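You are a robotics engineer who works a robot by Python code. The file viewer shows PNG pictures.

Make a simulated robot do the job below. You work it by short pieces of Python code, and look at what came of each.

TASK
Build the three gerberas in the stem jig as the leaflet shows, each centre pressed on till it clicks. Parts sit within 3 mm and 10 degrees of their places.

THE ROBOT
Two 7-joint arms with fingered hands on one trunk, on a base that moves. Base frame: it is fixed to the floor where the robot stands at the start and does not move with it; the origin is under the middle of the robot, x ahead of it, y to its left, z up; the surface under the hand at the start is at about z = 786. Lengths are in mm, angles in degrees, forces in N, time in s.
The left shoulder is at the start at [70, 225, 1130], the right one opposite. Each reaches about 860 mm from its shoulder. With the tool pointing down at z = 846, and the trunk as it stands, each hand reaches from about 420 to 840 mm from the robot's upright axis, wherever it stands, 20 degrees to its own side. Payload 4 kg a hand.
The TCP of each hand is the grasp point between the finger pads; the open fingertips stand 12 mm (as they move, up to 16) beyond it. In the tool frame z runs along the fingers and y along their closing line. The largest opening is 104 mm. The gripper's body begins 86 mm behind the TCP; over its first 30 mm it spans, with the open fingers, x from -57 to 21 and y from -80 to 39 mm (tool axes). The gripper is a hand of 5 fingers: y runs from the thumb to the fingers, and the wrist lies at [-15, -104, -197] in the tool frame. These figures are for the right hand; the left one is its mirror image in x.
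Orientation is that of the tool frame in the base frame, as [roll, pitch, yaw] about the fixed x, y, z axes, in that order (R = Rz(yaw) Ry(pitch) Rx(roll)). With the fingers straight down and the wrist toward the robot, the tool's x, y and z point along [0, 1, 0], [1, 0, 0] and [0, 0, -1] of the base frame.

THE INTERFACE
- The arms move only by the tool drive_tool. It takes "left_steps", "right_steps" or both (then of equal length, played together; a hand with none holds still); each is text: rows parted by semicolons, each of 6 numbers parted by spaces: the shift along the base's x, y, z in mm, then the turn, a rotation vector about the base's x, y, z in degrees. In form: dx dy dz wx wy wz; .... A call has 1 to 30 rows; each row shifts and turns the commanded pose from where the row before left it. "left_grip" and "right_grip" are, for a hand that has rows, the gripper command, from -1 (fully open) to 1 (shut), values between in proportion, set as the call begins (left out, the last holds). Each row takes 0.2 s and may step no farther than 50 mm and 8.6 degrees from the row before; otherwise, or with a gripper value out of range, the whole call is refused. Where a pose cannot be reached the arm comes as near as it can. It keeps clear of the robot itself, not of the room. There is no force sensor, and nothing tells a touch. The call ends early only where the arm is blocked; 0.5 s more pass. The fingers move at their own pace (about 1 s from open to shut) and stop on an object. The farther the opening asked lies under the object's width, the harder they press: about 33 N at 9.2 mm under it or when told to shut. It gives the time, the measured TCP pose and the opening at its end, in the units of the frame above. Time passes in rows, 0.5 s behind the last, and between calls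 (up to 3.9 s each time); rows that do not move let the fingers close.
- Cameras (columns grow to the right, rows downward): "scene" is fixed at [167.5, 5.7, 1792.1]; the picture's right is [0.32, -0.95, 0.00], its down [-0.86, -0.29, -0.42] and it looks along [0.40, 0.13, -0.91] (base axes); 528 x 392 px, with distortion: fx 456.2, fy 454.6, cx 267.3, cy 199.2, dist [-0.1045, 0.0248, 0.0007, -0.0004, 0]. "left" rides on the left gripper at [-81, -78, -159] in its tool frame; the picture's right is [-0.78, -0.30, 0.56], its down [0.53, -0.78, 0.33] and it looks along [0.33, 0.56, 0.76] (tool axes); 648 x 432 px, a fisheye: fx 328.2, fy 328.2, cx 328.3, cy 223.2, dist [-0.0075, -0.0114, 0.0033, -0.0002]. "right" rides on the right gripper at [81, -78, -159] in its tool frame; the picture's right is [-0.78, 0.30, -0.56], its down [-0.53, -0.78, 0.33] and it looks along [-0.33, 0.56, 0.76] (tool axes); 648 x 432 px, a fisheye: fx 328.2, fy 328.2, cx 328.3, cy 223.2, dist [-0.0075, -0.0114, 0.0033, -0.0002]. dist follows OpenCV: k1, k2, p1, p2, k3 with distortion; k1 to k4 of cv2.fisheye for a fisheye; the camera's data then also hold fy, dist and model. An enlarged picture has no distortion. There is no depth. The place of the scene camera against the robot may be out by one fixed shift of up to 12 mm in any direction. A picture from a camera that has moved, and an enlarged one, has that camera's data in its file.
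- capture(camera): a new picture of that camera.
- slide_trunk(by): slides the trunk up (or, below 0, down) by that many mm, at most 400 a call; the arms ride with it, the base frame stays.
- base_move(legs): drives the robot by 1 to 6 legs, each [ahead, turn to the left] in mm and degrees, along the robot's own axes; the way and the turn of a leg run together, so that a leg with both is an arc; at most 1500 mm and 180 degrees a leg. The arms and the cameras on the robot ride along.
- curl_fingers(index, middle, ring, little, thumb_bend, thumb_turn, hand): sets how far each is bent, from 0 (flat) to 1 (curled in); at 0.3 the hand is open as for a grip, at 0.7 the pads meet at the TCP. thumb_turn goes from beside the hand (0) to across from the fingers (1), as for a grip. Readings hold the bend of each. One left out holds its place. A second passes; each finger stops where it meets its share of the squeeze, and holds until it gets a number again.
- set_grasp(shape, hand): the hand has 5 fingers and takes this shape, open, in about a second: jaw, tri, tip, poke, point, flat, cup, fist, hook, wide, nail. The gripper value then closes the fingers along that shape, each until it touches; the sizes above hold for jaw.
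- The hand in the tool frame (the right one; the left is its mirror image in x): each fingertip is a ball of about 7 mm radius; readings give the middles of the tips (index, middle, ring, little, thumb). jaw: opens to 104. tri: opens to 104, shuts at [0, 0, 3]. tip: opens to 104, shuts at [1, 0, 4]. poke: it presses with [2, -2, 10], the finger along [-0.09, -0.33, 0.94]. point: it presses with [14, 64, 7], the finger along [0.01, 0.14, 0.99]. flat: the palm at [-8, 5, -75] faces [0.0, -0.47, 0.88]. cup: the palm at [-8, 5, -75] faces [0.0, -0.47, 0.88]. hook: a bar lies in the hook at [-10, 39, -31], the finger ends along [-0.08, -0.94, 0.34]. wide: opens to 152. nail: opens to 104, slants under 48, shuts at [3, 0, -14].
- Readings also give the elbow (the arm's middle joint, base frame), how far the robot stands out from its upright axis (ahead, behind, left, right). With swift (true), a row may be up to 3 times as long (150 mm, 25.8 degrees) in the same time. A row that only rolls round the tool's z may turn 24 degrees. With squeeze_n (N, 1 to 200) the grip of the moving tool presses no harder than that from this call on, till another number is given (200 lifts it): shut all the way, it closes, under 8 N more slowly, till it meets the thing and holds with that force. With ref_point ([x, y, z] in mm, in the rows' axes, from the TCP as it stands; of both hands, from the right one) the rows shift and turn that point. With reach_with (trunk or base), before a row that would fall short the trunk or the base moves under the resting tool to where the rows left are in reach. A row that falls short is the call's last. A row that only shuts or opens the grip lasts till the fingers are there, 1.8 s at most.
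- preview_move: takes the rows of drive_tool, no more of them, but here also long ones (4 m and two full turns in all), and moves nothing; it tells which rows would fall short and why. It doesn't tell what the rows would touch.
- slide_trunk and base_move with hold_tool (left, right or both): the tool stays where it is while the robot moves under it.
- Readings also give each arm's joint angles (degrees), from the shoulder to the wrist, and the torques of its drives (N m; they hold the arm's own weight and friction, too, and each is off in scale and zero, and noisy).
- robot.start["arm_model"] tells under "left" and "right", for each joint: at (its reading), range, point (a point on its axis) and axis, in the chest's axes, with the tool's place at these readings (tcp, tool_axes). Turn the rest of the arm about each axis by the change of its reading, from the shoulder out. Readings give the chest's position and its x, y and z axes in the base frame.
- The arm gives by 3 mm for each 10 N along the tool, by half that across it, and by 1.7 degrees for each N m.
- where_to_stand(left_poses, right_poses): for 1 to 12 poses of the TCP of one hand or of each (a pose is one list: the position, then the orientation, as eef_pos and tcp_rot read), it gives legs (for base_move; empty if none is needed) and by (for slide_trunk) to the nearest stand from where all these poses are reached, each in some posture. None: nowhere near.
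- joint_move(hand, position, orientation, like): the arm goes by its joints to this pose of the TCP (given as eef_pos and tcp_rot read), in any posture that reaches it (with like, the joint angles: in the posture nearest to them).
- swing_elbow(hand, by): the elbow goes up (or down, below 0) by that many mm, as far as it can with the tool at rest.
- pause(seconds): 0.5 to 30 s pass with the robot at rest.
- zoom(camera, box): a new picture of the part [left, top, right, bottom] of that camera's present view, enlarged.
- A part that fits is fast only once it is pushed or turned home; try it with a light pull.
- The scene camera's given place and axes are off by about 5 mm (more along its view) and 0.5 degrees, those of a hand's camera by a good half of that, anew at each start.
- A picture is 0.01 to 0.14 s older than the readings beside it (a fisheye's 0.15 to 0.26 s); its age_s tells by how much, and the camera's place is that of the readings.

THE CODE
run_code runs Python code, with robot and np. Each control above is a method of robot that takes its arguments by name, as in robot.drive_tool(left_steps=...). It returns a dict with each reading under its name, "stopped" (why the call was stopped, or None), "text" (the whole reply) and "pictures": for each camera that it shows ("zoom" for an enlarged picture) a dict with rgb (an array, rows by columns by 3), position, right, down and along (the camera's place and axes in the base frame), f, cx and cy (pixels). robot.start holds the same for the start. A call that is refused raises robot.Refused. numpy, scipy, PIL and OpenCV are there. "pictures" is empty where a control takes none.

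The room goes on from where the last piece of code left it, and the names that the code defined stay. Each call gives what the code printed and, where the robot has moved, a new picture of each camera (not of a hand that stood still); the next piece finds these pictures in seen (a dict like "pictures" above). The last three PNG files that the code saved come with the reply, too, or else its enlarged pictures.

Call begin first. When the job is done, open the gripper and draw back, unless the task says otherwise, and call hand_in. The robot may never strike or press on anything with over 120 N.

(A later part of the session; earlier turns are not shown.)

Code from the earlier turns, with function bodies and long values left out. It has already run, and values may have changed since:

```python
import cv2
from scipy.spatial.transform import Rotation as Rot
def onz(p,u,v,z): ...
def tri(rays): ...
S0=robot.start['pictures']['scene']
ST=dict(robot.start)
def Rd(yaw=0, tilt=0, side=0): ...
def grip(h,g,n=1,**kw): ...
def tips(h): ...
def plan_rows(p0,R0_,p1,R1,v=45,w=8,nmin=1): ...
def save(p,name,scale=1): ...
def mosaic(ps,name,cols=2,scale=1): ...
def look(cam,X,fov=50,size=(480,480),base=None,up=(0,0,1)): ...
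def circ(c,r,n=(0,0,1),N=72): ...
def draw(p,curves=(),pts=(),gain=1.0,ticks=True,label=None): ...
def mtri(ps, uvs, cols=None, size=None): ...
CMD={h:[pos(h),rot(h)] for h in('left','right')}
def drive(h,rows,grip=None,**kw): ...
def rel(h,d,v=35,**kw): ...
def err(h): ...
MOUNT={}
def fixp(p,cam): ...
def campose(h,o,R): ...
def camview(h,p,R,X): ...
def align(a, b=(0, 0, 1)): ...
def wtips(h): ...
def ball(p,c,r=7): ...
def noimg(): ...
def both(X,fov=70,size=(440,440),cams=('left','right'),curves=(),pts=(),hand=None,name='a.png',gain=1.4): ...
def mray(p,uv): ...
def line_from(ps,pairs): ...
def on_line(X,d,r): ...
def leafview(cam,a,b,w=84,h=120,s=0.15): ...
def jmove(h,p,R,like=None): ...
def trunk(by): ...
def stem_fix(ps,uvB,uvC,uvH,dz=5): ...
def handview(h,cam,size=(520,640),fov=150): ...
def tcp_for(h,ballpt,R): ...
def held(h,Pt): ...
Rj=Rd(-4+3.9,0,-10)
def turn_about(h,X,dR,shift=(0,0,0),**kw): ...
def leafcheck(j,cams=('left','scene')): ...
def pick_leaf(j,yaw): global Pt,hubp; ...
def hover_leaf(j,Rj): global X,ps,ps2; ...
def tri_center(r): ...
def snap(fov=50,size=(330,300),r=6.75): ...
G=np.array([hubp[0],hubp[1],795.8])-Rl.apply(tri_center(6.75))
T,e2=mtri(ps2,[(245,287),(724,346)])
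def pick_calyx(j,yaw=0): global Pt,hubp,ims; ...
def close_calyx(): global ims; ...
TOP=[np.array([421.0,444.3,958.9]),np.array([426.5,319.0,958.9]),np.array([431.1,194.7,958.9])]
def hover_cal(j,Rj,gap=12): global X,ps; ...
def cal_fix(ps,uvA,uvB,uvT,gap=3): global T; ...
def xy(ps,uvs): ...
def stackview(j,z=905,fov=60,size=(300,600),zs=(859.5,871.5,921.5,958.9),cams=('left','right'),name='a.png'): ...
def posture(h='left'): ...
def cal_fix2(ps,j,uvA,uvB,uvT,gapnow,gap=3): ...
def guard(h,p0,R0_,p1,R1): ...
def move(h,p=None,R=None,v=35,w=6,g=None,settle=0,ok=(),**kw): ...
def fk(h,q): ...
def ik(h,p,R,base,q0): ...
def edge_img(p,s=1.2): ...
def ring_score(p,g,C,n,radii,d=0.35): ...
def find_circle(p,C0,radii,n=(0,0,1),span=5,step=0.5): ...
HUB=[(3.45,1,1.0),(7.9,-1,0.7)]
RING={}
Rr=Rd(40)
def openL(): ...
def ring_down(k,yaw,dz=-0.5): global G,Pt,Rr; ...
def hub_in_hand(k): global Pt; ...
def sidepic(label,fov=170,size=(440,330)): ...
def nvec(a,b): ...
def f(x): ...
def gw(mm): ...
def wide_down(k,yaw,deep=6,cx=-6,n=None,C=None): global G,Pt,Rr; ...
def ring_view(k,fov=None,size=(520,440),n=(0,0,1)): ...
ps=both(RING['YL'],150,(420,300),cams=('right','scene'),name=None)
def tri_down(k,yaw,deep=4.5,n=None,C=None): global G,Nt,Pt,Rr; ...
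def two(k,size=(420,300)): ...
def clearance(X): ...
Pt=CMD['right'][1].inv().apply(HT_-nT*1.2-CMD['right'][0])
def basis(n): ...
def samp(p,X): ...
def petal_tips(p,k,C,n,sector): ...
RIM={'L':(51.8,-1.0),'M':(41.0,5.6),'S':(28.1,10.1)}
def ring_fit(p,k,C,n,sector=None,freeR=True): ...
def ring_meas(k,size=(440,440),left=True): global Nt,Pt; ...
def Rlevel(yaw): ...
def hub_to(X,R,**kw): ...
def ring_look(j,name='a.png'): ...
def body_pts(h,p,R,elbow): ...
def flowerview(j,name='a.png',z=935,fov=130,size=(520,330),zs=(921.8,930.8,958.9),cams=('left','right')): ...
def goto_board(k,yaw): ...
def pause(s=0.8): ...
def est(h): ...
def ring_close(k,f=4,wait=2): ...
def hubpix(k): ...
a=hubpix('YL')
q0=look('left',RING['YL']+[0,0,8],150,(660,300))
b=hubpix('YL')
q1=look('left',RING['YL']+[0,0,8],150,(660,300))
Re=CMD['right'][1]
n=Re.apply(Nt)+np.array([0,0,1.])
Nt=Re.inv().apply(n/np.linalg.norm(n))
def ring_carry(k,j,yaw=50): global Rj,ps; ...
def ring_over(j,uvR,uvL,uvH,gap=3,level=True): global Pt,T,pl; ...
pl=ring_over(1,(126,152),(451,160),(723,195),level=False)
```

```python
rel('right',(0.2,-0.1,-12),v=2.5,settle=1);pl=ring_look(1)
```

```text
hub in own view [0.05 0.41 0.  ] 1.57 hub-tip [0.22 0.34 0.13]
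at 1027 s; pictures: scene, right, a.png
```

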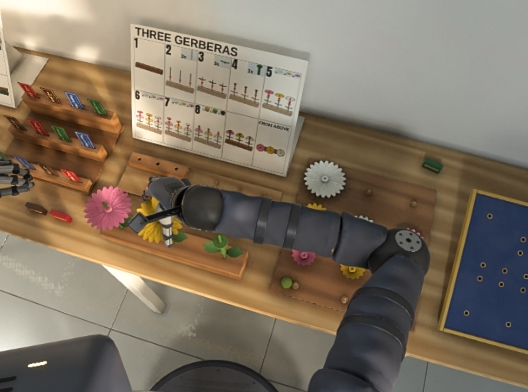

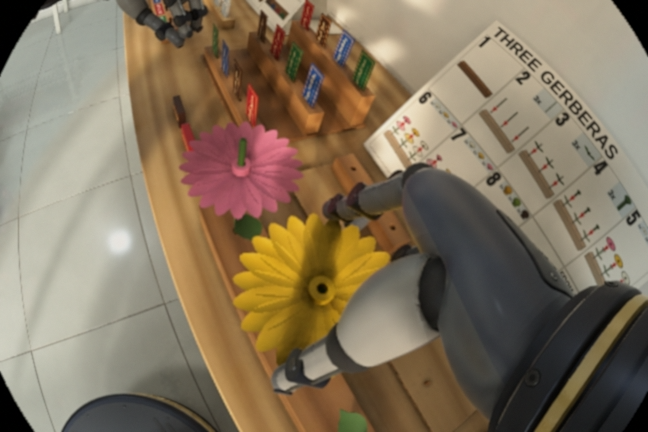

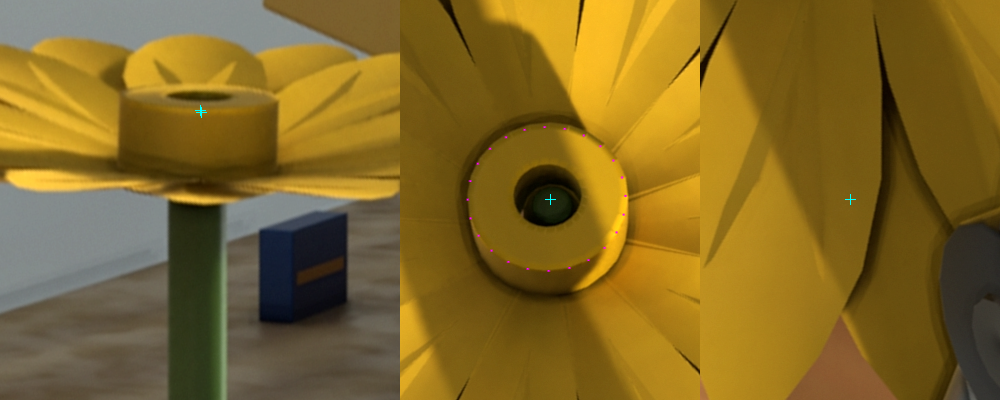

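```python
rel('right',(0.5,-0.6,-27.5),v=4);openL();rel('right',(0,0,20),v=5);rel('right',(0,0,50),v=15);pause();flowerview(1,'b.png')
goto_board('WL',20);pause()
def refind(k):
    p=look('right',RING[k],36,(288,288));C,s=find_circle(p,RING[k],HUB,span=4);print('refind',C-RING[k],round(s,2),err('right'))
    if s>1.3: RING[k]=(RING[k]+C)/2
refind('WL');tri_down('WL',20,7);ims=two('WL',(500,380));mosaic(ims,'a.png')
```

```text
refind [0.19 0.72 0.  ] 1.69 [ 0.93 -0.62  0.28  0.13  0.05  0.21]
at 1048 s; pictures: scene, right, b.png, a.png
```

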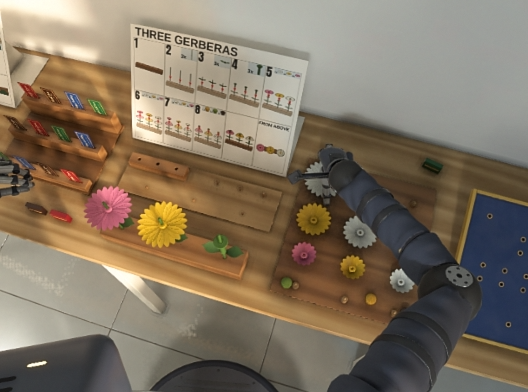

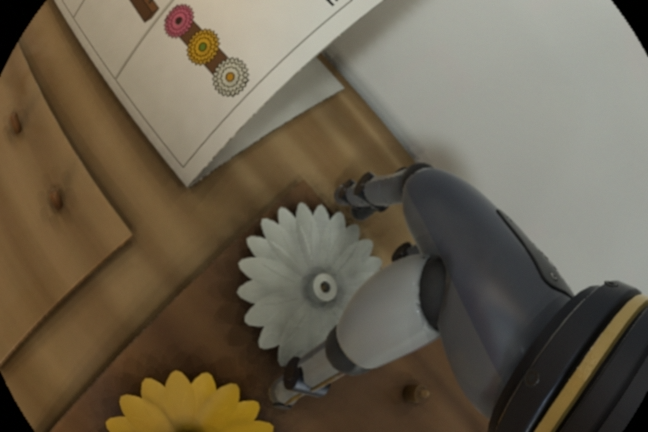

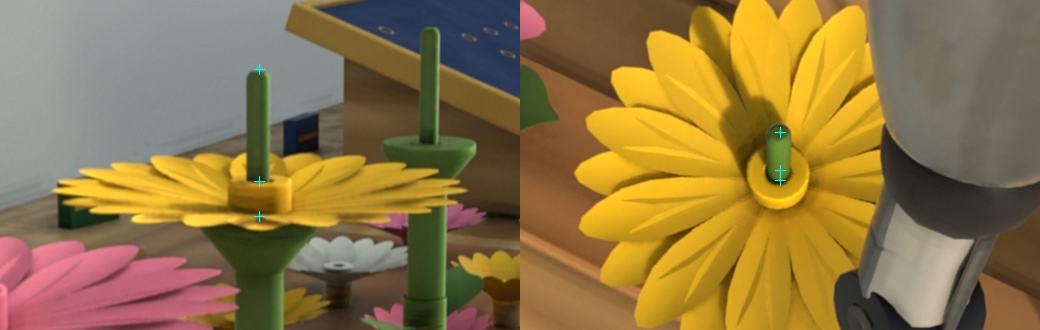

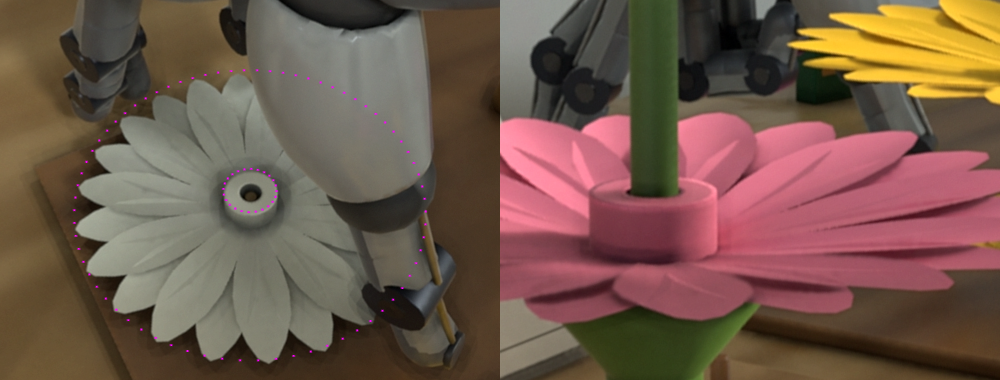

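```python
def ring_close(k,f=4,f2=1.5,wait=0.0):
    r=RIM[k[1]][0];grip('right',1-2*(2*r-14)/104,squeeze_n=f);
    if wait: pause(wait)
    print(tips('right')[[0,1,4]].tolist(),err('right')[:3])
    drive('right',[[0]*6],None,squeeze_n=f2);a=hubpix(k)
    rel('right',(0,0,4),v=2,settle=1);b=hubpix(k);print(tips('right')[[0,1,4]].tolist(),'plan',Pt,'closed',a[0],'lifted',b[0],round(b[1],2))
    im=ring_meas(k,(400,400),left=False)[0];print(Nt)
    save(np.hstack([im,np.pad(draw(a[2],gain=1.4),((0,80),(0,0),(0,0))),np.pad(draw(b[2],gain=1.4),((0,80),(0,0),(0,0)))]),'a.png')
ring_close('WL',wait=0.5)
```

```text
[[9.4, 57.6, 2.4], [-10.0, 52.9, 5.9], [0.0, -59.1, 1.6]] [-0.7  -0.09  1.1 ]
[[8.3, 57.2, 3.6], [-8.9, 55.8, 4.5], [0.0, -59.1, 1.6]] plan [-0.13 -0.73 -4.77] closed [ 0.43 -0.64 -4.77] lifted [ 0.59 -0.95 -4.77] 1.62
ring [701.62  38.18 812.31] n [-0.07 -0.16  0.99] tilt 9.8 R 51.3 tips 9 rms 2.55 sd [0.29 2.4  2.34] hub 1.58
[-0.12 -0.12 -0.99]
at 1052 s; pictures: scene, right, a.png
```

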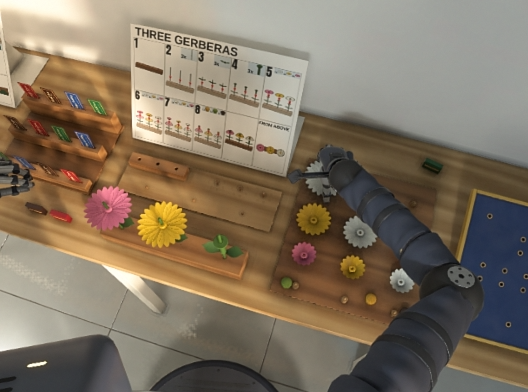

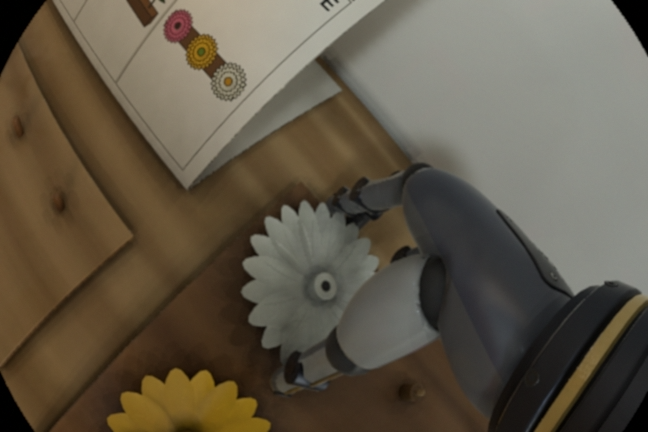

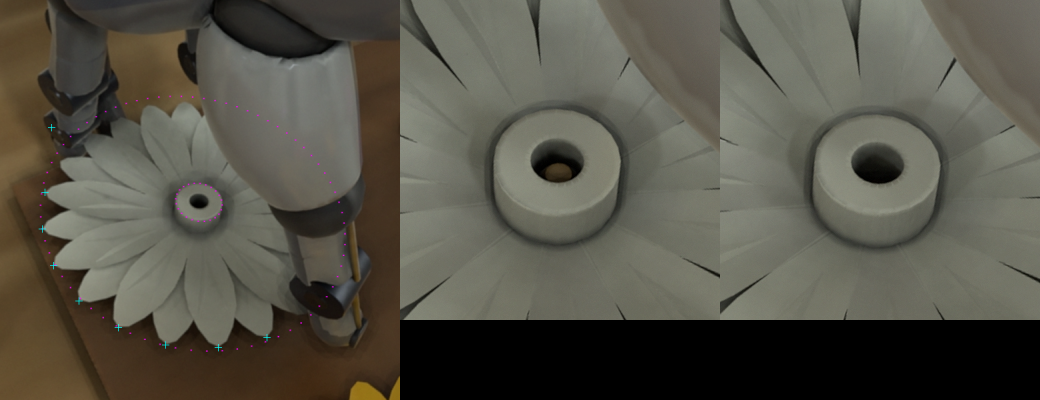

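```python
_pt=petal_tips
def petal_tips(p,k,C,n,sector):
    T=_pt(p,k,C,n,(sector[0],sector[1]) if k[0]!='W' else (sector[0]+22,sector[1]))
    if len(T)<4: return T
    rr=np.linalg.norm(T-C,axis=1);keep=np.ones(len(T),bool)
    for i in range(len(T)):
        nb=[rr[j] for j in (i-2,i-1,i+1,i+2) if 0<=j<len(T)]
        if abs(rr[i]-np.median(nb))>3.5: keep[i]=False
    return T[keep]
Nt=np.array([0,0,-1.]);rel('right',(0,0,9),v=3,settle=1)
im=ring_meas('WL',(400,400),left=False)[0];print(Pt,Nt);save(im,'a.png')
```

```text
ring [702.1   37.73 821.25] n [ 0.02 -0.08  1.  ] tilt 4.5 R 51.7 tips 8 rms 0.07 sd [0.19 0.66 0.92] hub 1.6
[ 0.02 -0.62 -4.77] [-0.08 -0.01 -1.  ]
at 1053 s; pictures: scene, right, a.png
```

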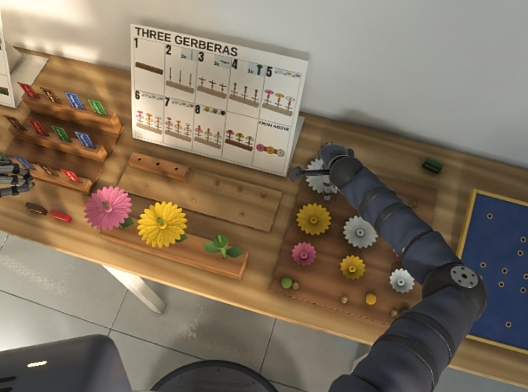

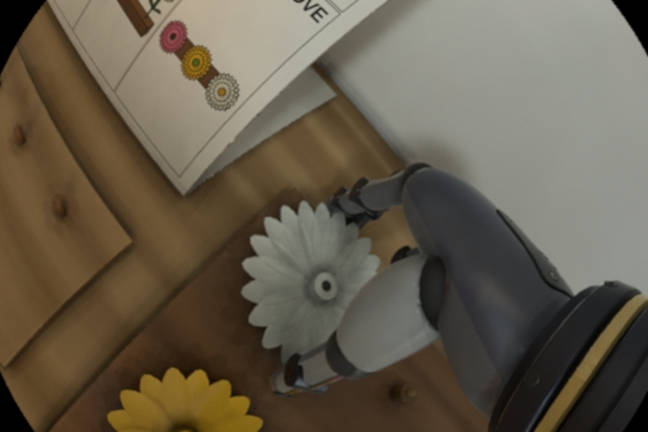

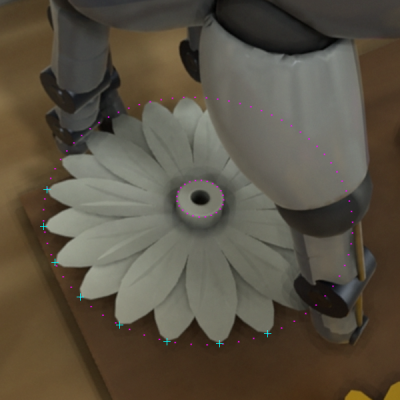

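```python
ring_carry('WL',2,40)
```

```text
ring [492.63 182.1  988.64] n [-0.01  0.02  1.  ] tilt 1.4 R 51.6 tips 8 rms 0.06 sd [0.18 0.77 0.86] hub 1.56
[75.4, 40.1, -84.8, 121.6, 45.1, -75.4, 57.9] [[8.3, 57.2, 3.6], [-8.9, 55.8, 4.5], [0.0, -59.1, 1.6]]
at 1059 s; pictures: scene, right, a.png
```

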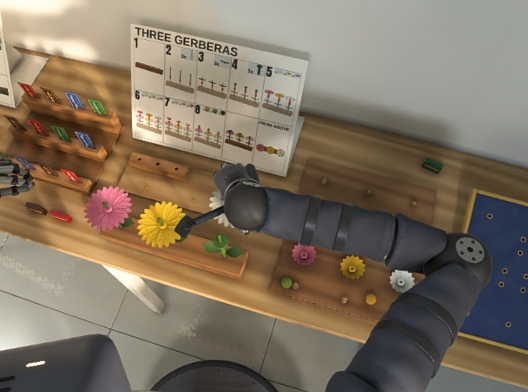

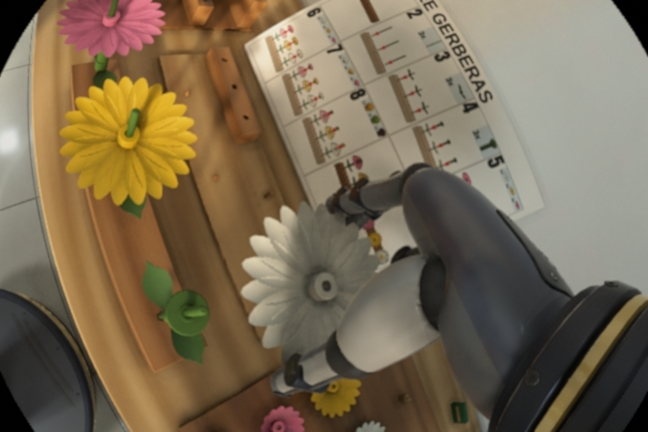

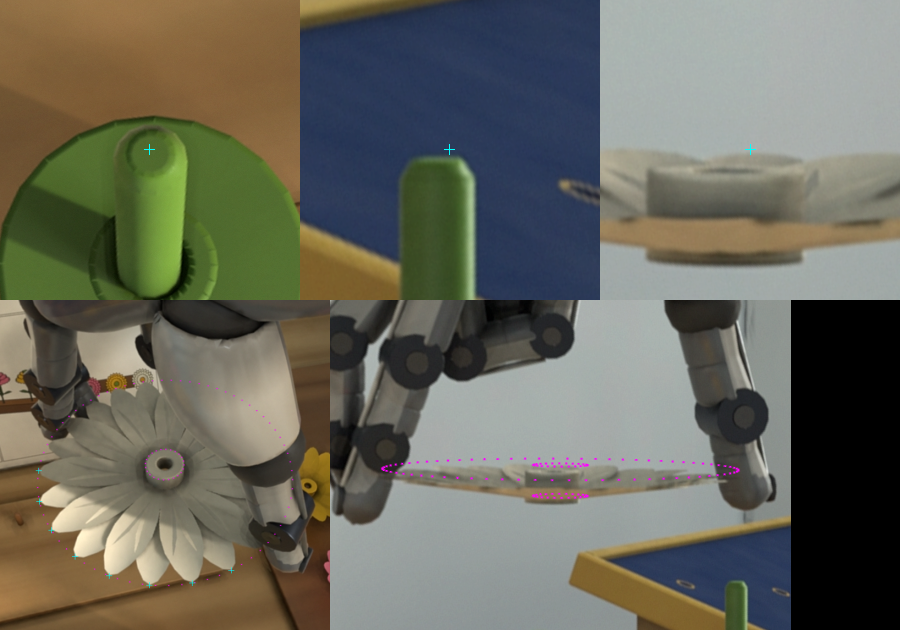

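```python
pl=ring_over(2,(150,148),(437,159),(725,170),level=False)
```

```text
tip [431.82 194.7  958.02] [0.35 0.35] hub [495.06 181.86 986.27] [ 2.43 -0.24 -2.36] [0.49 0.49]
hub in own view [-0.86 -0.31  0.  ] 1.65 hub-tip [-0.77 -0.19 12.26]
at 1061 s; pictures: scene, right, a.png
```

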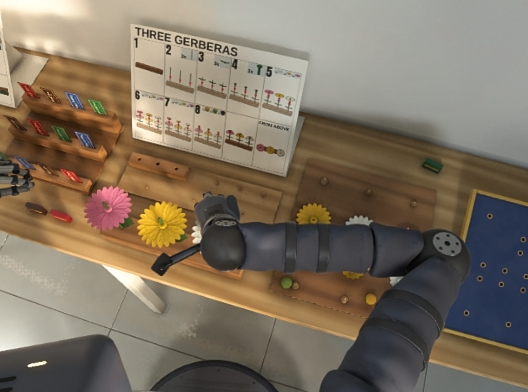

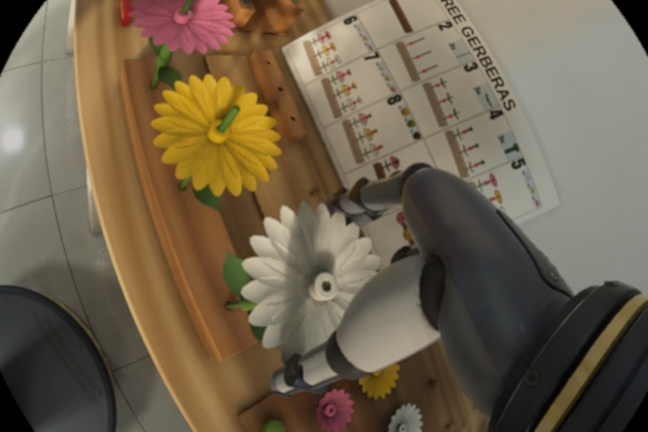

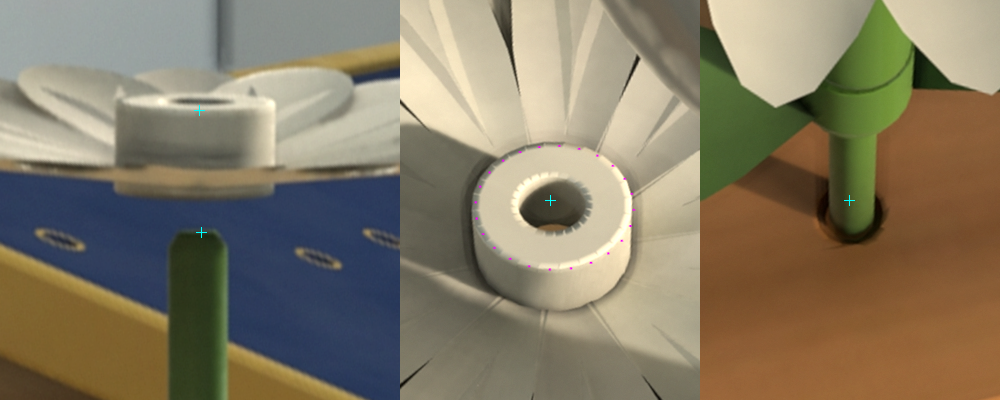

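```python
rel('right',(-0.2,0,-12),v=2.5,settle=1);pl=ring_look(2)
```

```text
hub in own view [-0.42 -0.37  0.  ] 1.65 hub-tip [-0.56 -0.39  0.12]
at 1062 s; pictures: scene, right, a.png
```

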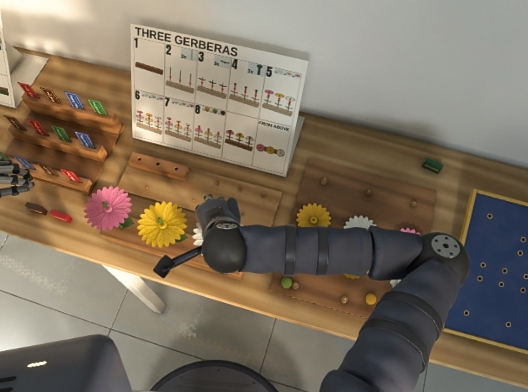

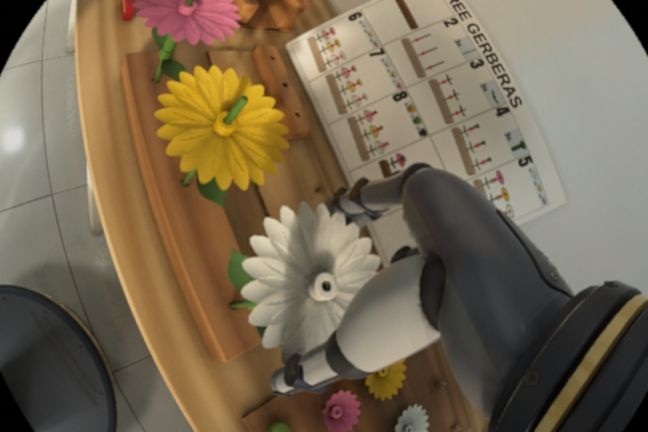

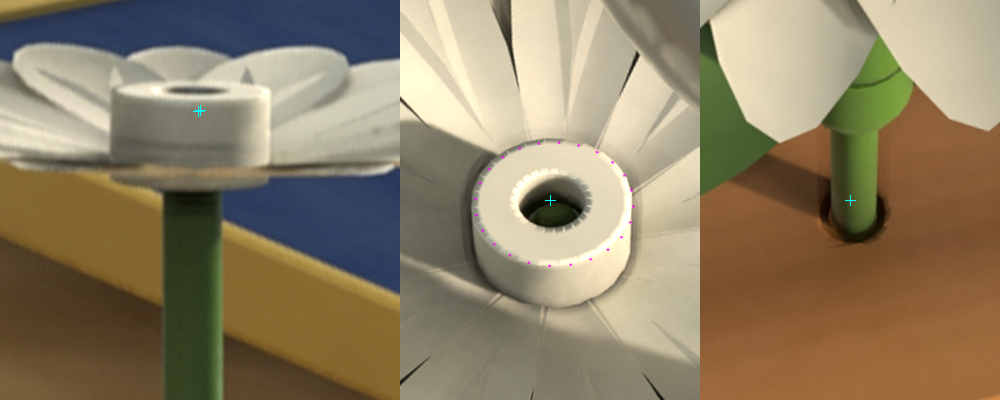

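```python
rel('right',(-1.0,0,-28),v=4);openL();rel('right',(0,0,20),v=5);rel('right',(0,0,50),v=15);pause();flowerview(2,'b.png')
move('right',(560,60,1040),Rd(25));pause()
ps=both((600,-330,880),600,(560,420),cams=('left','scene'))
```

```text
at 1073 s; pictures: scene, right, b.png, a.png
```

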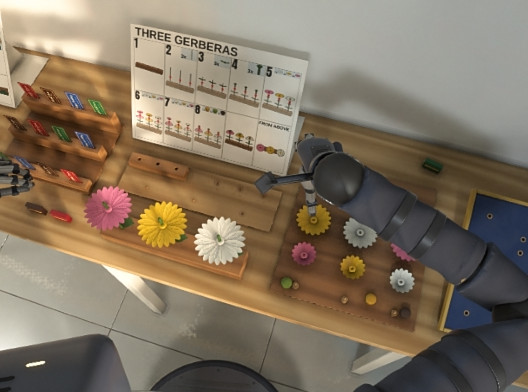

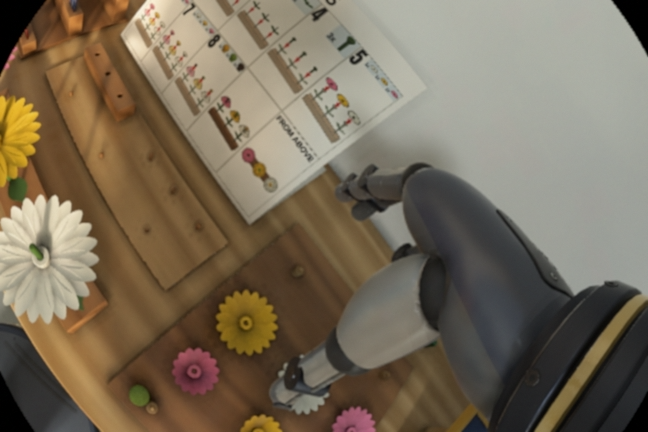

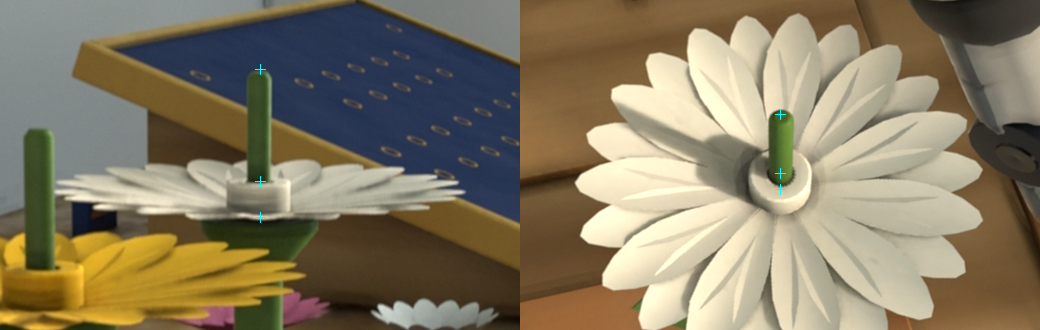

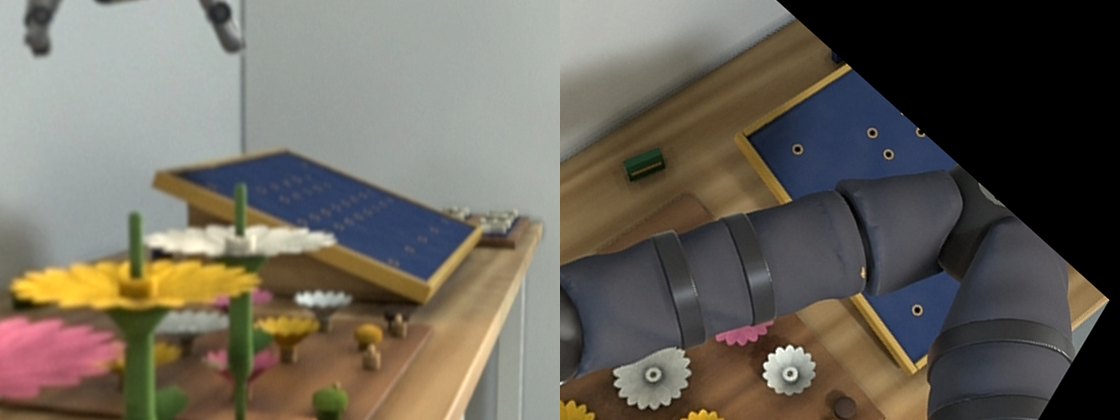

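```python
A,e=mtri(ps,[(157,173),(738,137)]);B,e2=mtri(ps,[(428,288),(915,373)]);print(A,e,B,e2)
BA,BB=A,B
_cl2=clearance
def clearance(X):
    c=_cl2(X);x=np.clip(X[0],BB[0],BA[0]);t=(x-BB[0])/(BA[0]-BB[0]);ye=BB[1]+t*(BA[1]-BB[1]);zt=BB[2]+t*(BA[2]-BB[2])
    c['blue']=np.linalg.norm([X[0]-x,max(X[1]-ye,0),max(X[2]-zt,0)*0.92]);return c
def tri_down(k,yaw,deep=4.5,n=None,C=None):
    global Pt,Rr,G,Nt
    r,h=RIM[k[1]];n=np.array([0,0,1.]) if n is None else n;C=RING[k] if C is None else C
    Rr=align(n)*Rd(yaw);c=np.array([0,tri_center(r)[1],3.5-deep])
    G=C+n*h-Rr.apply(c)
    p=CMD['right'][0];q=G+n*70;move('right',[q[0],q[1],max(p[2],q[2])],Rr)
    if k[1]=='L': openL()
    else: grip('right',1-2*(2*r+12)/104,squeeze_n=200)
    move('right',q,Rr,v=25);pause(0.5);move('right',G+n*25,Rr,v=15);pause(0.5);t=tips('right');assert min(t[0,1],t[1,1],-t[4,1])>r+9,t
    move('right',G+n*10,Rr,v=6);pause(0.5);move('right',G,Rr,v=5);pause()
    pe,Re=est('right');Pt=Re.inv().apply(C-pe);Nt=Rr.inv().apply(n)
move('right',[RING['PM'][0]-20,RING['PM'][1]+20,950],Rd(10));pause();refind('PM');tri_down('PM',10,5.5);ims=two('PM',(500,380));mosaic(ims,'a.png');print(tips('right')[[0,1,4]].tolist())
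```

```text
[ 720.61 -283.34  918.96] [1.17 1.17] [ 428.41 -297.28  811.49] [2.75 2.75]
refind [-0.45  0.62  0.  ] 1.7 [ 0.12 -0.05  0.21  0.05  0.15  0.07]
[[9.4, 53.5, 4.2], [-9.6, 54.0, 3.7], [0.4, -54.8, 2.3]]
at 1084 s; pictures: scene, right, a.png
```

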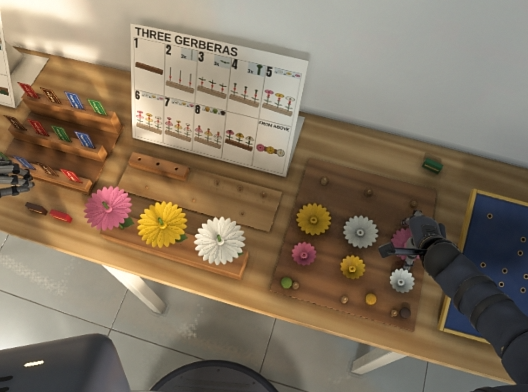

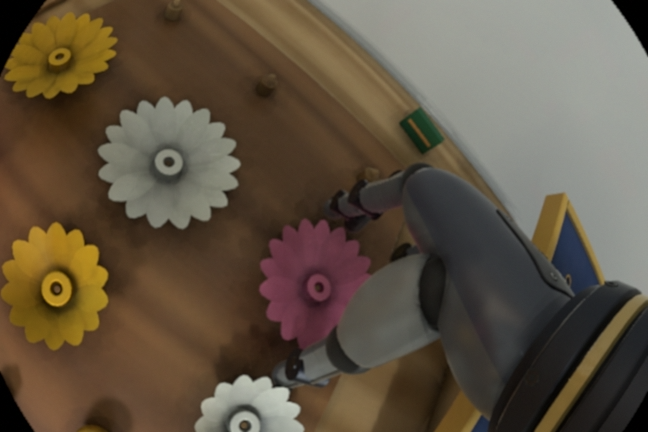

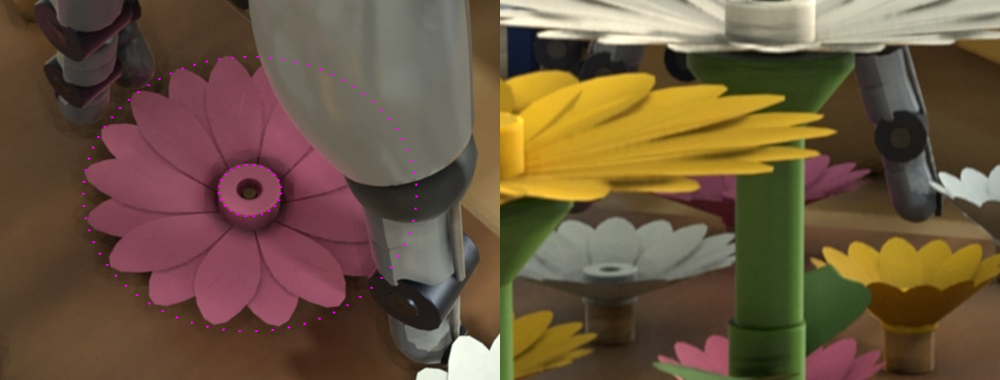

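```python
ring_close('PM',wait=0.5)
```

```text
[[9.6, 45.5, 3.8], [-9.2, 41.6, 4.8], [-0.1, -42.6, 2.7]] [-0.1  -0.36 -0.24]
[[9.6, 45.5, 3.8], [-9.2, 41.6, 4.8], [-0.1, -42.6, 2.7]] plan [ 0.21 -0.16  3.52] closed [-1.58  2.    3.52] lifted [-1.44  2.09  3.52] 1.64
ring [ 598.49 -191.62  811.77] n [ 0.   -0.08  1.  ] tilt 4.5 R 41.5 tips 7 rms 0.1 sd [0.19 0.64 0.77] hub 1.65
[-0.08 -0.01 -1.  ]
at 1087 s; pictures: scene, right, a.png
```

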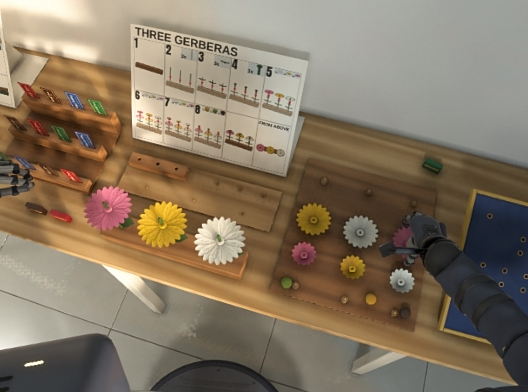

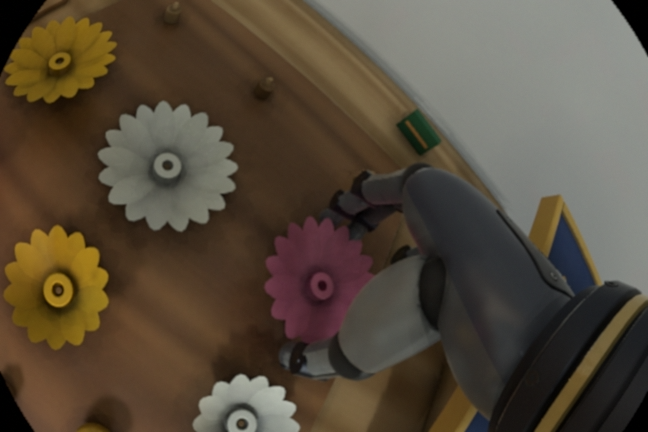

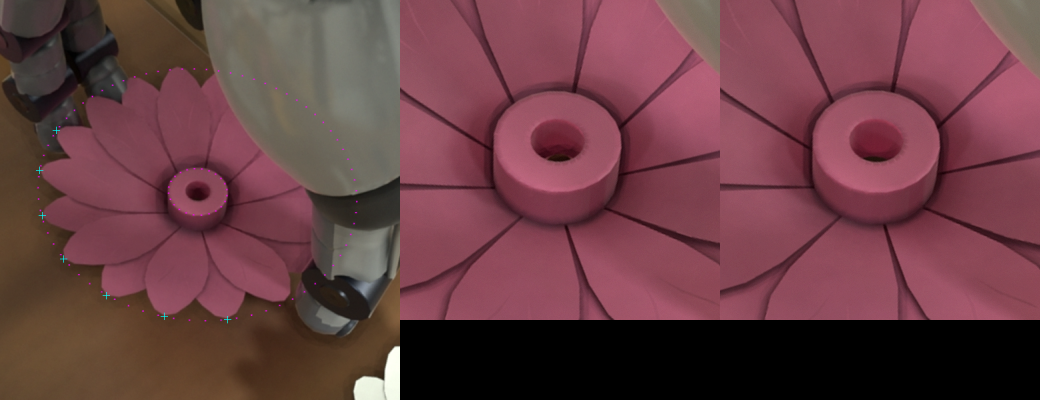

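```python
def slide_pt(z):
    global Pt
    o=MOUNT['right'][0];Pt=o+(Pt-o)*(z-o[2])/(Pt[2]-o[2])
slide_pt(0.0);rel('right',(0,0,9),v=3);ring_carry('PM',0,50)
```

```text
ring [487.6  440.55 987.76] n [-0.07  0.49  0.87] tilt 29.5 R 40.7 tips 3 rms 0.0 sd [0.28 1.11 0.8 ] hub 0.46
[78.9, -3.7, -85.6, 77.3, 48.2, -70.2, 48.7] [[9.3, 40.8, 3.7], [-9.2, 41.2, 4.0], [0.0, -42.3, 2.8]]
at 1097 s; pictures: scene, right, a.png
```

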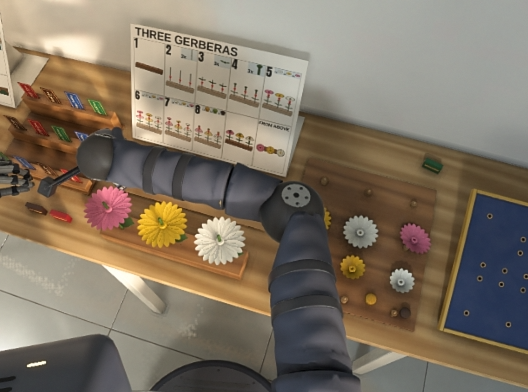

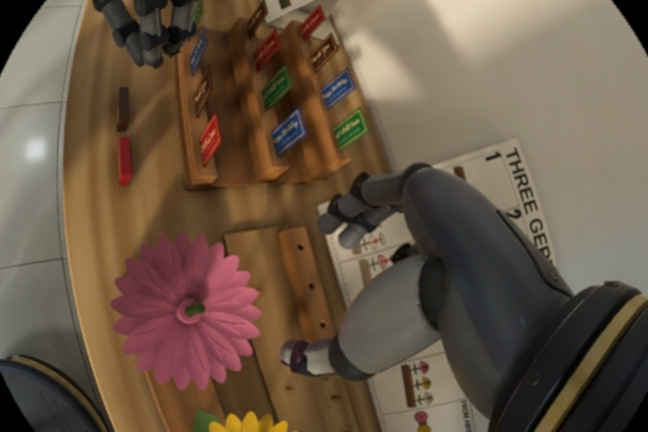

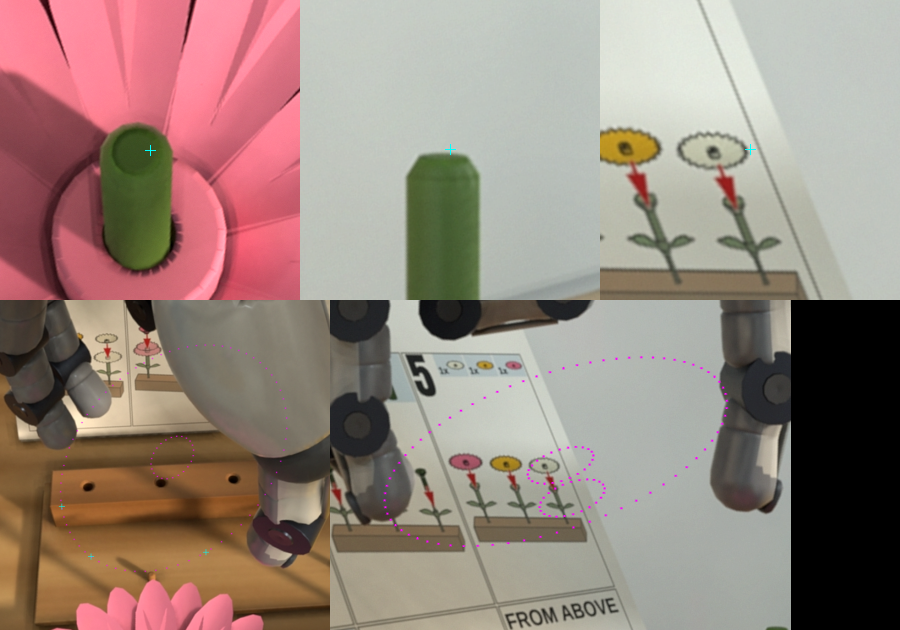

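```python
Nt=np.array([0,0,-1.])
move('right',[540,200,1005],Rd(45));move('right',(600,-200,950),Rd(10));pause()
Xg=onz(fixp(S0,'scene'),416,238,798);print(Xg)
ps=both(Xg,130,(440,400),cams=('right','left','scene'))
```

```text
[ 624.22 -208.07  798.  ]
at 1103 s; pictures: scene, right, a.png
```

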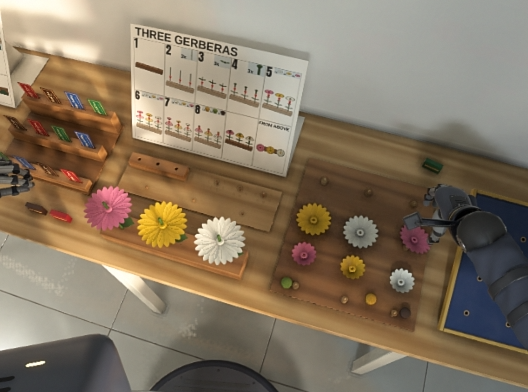

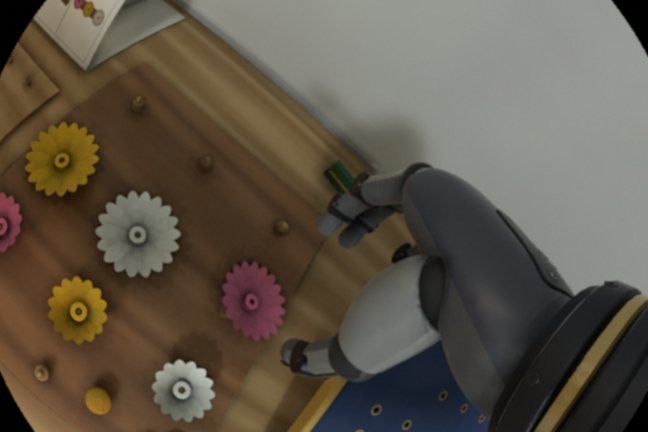

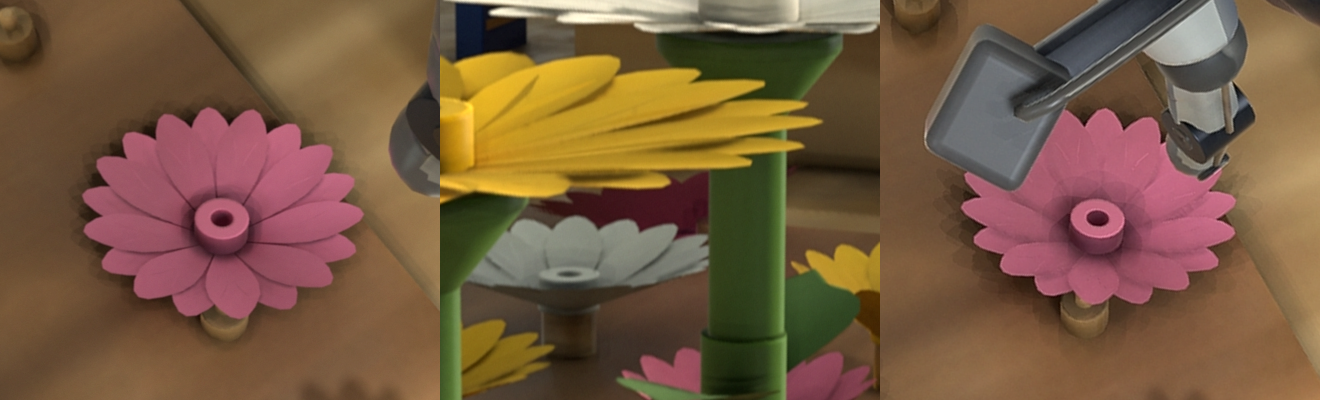

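```python
A,e=mtri(ps,[(222,218),None,(1097,217)]);print(A,e)
C=onz(ps[0],222,218,797.3);n0=Rot.from_rotvec(np.array([0.545,0.839,0])*17,degrees=True).apply([0,0,1]);print(C,n0)
p1=look('right',C,110,(600,600));C1,n1,T1,r1=ring_fit(p1,'PM',C,n0,(0,360))
move('right',(600,-280,1010),Rd(60));pause()
p2=look('right',C1,110,(600,600));C2,n2,T2,r2=ring_fit(p2,'PM',C1,n1,(0,360))
Cm,e=tri([(p['position'],(c-p['position'])/np.linalg.norm(c-p['position'])) for p,c in[(p1,C1),(p2,C2)]]);nm=(n1+n2)/np.linalg.norm(n1+n2);print(Cm,e,nm,np.degrees(np.arctan2(nm[1],nm[0])))
mosaic([draw(p,[circ(Cm+nm*5.6,41,nm),circ(Cm,7.9,nm,24)],gain=1.3) for p in(p1,p2)],'a.png',2,0.7)
```

```text
[ 617.55 -204.38  801.78] [0.15 0.15]
[ 619.13 -205.57  797.3 ] [ 0.25 -0.16  0.96]
ring [ 619.12 -205.3   797.3 ] n [ 0.23 -0.2   0.95] tilt 17.8 R 41.1 tips 18 rms 0.52 sd [0.15 0.54 0.54] hub 1.67
ring [ 618.91 -205.06  797.3 ] n [ 0.24 -0.2   0.95] tilt 18.3 R 41.2 tips 18 rms 0.47 sd [0.15 0.74 0.75] hub 1.69
[ 618.85 -205.18  797.8 ] [np.float64(0.10180560454988206), np.float64(0.10180560454985005)] [ 0.24 -0.2   0.95] -40.544894204948946
at 1106 s; pictures: scene, right, a.png
```

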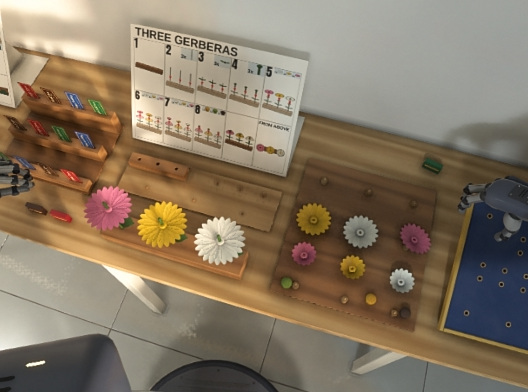

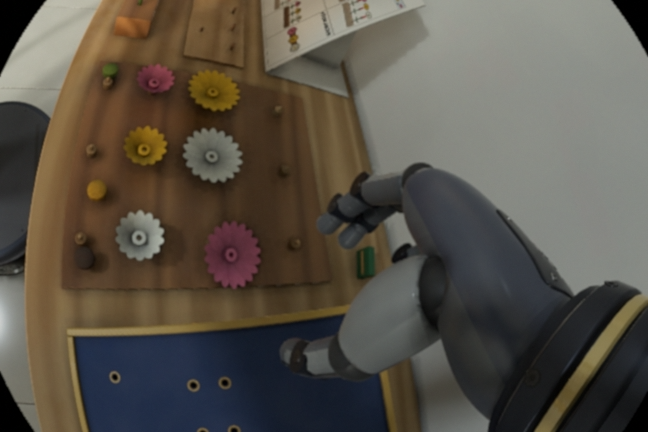

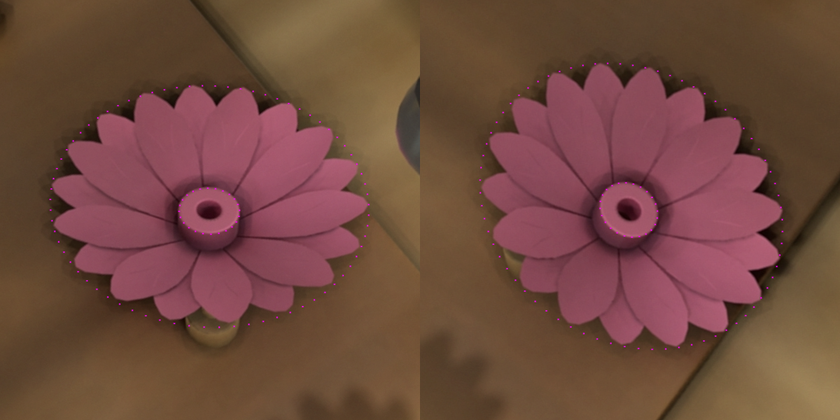

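```python
move('right',(610,-200,960),Rd(49.5));pause()
rc=Cm+nm*5.6;tri_down('PM',49.5,8,None,rc-[0,0,5.6]);pe,Re=est('right');Pt=Re.inv().apply(Cm-pe);Nt=Re.inv().apply(nm)
def mon(k,size=(330,330)):
    pe,Re=est('right');X=pe+Re.apply(Pt);r,h=RIM[k[1]];p=look('right',X,2.9*r,(600,600))
    try:
        C,n,T,rr=ring_fit(p,k,X,Re.apply(Nt));cs=[circ(C+n*h,rr,n),circ(C,7.9,n,24)]
        sc_=r/rr;o=p['position'];Cd=o+(C-o)*sc_
        print('   t',ST['t'],'hub(tool, by size)',Re.inv().apply(Cd-pe),'n',Re.inv().apply(n),tips('right')[[0,1,4],1])
    except Exception as e: print('fit failed',e);cs=[];C=n=None
    return cv2.resize(draw(p,cs,gain=1.3),size,interpolation=cv2.INTER_AREA),C,n
def adopt(C,n):
    global Pt,Nt
    pe,Re=est('right');Pt=Re.inv().apply(C-pe);Nt=Re.inv().apply(n)
ims=[mon('PM')[0]]
grip('right',1-2*52/104,squeeze_n=4);pause(0.5);im,C,n=mon('PM');ims.append(im);adopt(C,n)
rel('right',(0,0,5),v=2,settle=1);im,C,n=mon('PM');ims.append(im);adopt(C,n)
pause(2);im,C,n=mon('PM');ims.append(im);adopt(C,n)
mosaic(ims,'a.png',4)
```

```text
ring [ 619.04 -205.18  797.8 ] n [ 0.25 -0.22  0.94] tilt 19.6 R 41.1 tips 7 rms 0.24 sd [0.24 0.68 0.52] hub 1.61
   t 1115.4 hub(tool, by size) [ 1.48 -0.24  0.73] n [-0.34 -0.   -0.94] [ 53.8  53.8 -54.8]
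ring [ 623.76 -204.98  797.8 ] n [ 0.11 -0.18  0.98] tilt 12.0 R 41.8 tips 8 rms 0.41 sd [0.26 0.71 0.66] hub 1.62
   t 1117.2 hub(tool, by size) [-0.51  1.61 -2.06] n [-0.2  -0.06 -0.98] [ 40.4  38.9 -41.5]
ring [ 624.08 -204.8   802.77] n [ 0.07 -0.15  0.99] tilt 9.2 R 41.8 tips 8 rms 0.43 sd [0.25 0.78 0.69] hub 1.63
   t 1118.1 hub(tool, by size) [-0.41  1.88 -2.14] n [-0.15 -0.07 -0.99] [ 40.4  37.7 -41.5]
ring [ 624.13 -204.87  802.74] n [ 0.06 -0.15  0.99] tilt 9.3 R 41.8 tips 8 rms 0.27 sd [0.24 0.75 0.68] hub 1.64
   t 1120.1 hub(tool, by size) [-0.37  1.88 -2.05] n [-0.14 -0.07 -0.99] [ 40.4  37.7 -41.5]
at 1120 s; pictures: scene, right, a.png
```

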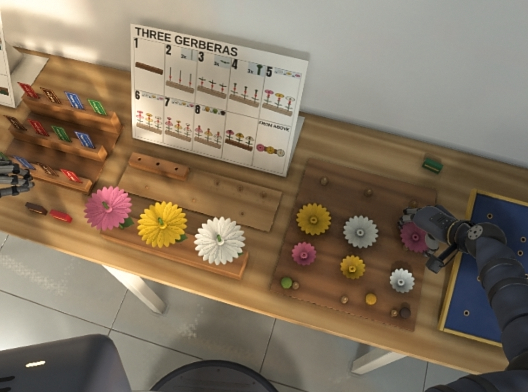

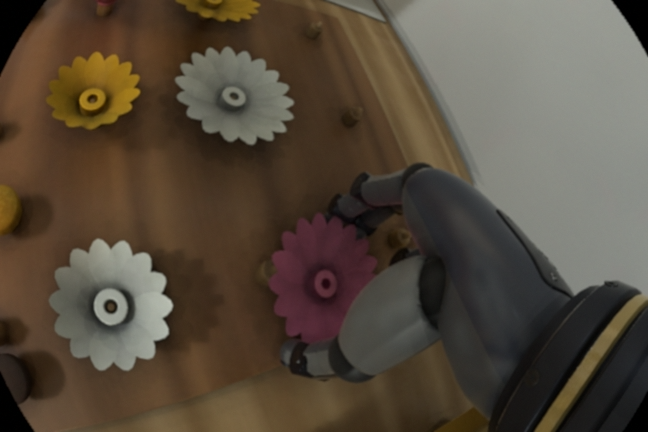

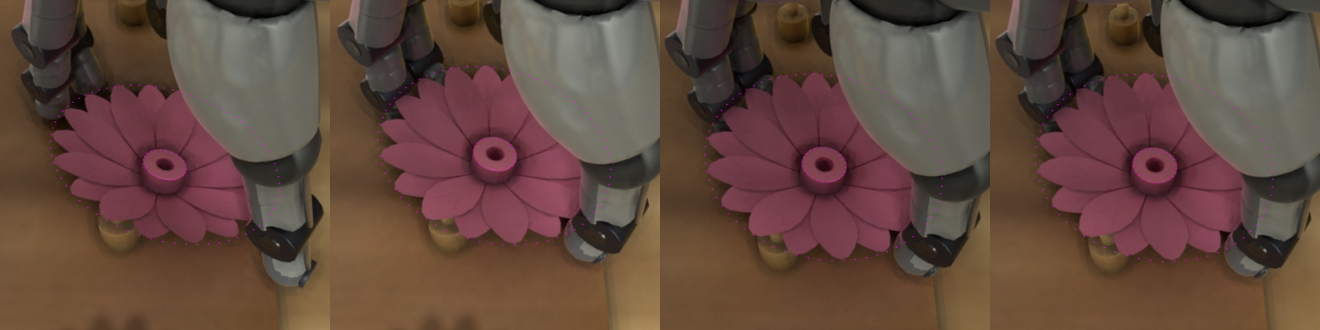

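```python
slide_pt(-2.1);print(Pt)
rel('right',(0,0,14),v=3);pause(0.7)
ims=[]
for i in range(3):
    im,C,n=mon('PM');ims.append(im)
    if i<2: pause(1.5)
mosaic(ims,'a.png',3)
```

```text
[-0.34  1.85 -2.1 ]
ring [ 621.94 -205.34  819.86] n [ 0.06 -0.15  0.99] tilt 9.2 R 41.0 tips 8 rms 0.32 sd [0.24 0.79 0.72] hub 1.67
   t 1122.1 hub(tool, by size) [-0.56  1.67 -2.13] n [-0.14 -0.07 -0.99] [ 40.4  37.7 -41.5]
ring [ 621.92 -205.32  819.86] n [ 0.06 -0.15  0.99] tilt 9.1 R 40.9 tips 8 rms 0.37 sd [0.25 0.8  0.72] hub 1.67
   t 1123.6 hub(tool, by size) [-0.68  1.81 -1.86] n [-0.14 -0.07 -0.99] [ 40.4  37.7 -41.5]
ring [ 621.92 -204.97  819.86] n [ 0.03 -0.14  0.99] tilt 8.3 R 41.0 tips 8 rms 0.38 sd [0.24 0.87 0.77] hub 1.67
   t 1125.1 hub(tool, by size) [-0.35  1.98 -2.07] n [-0.12 -0.09 -0.99] [ 39.5  37.7 -42.1]
at 1125 s; pictures: scene, right, a.png
```

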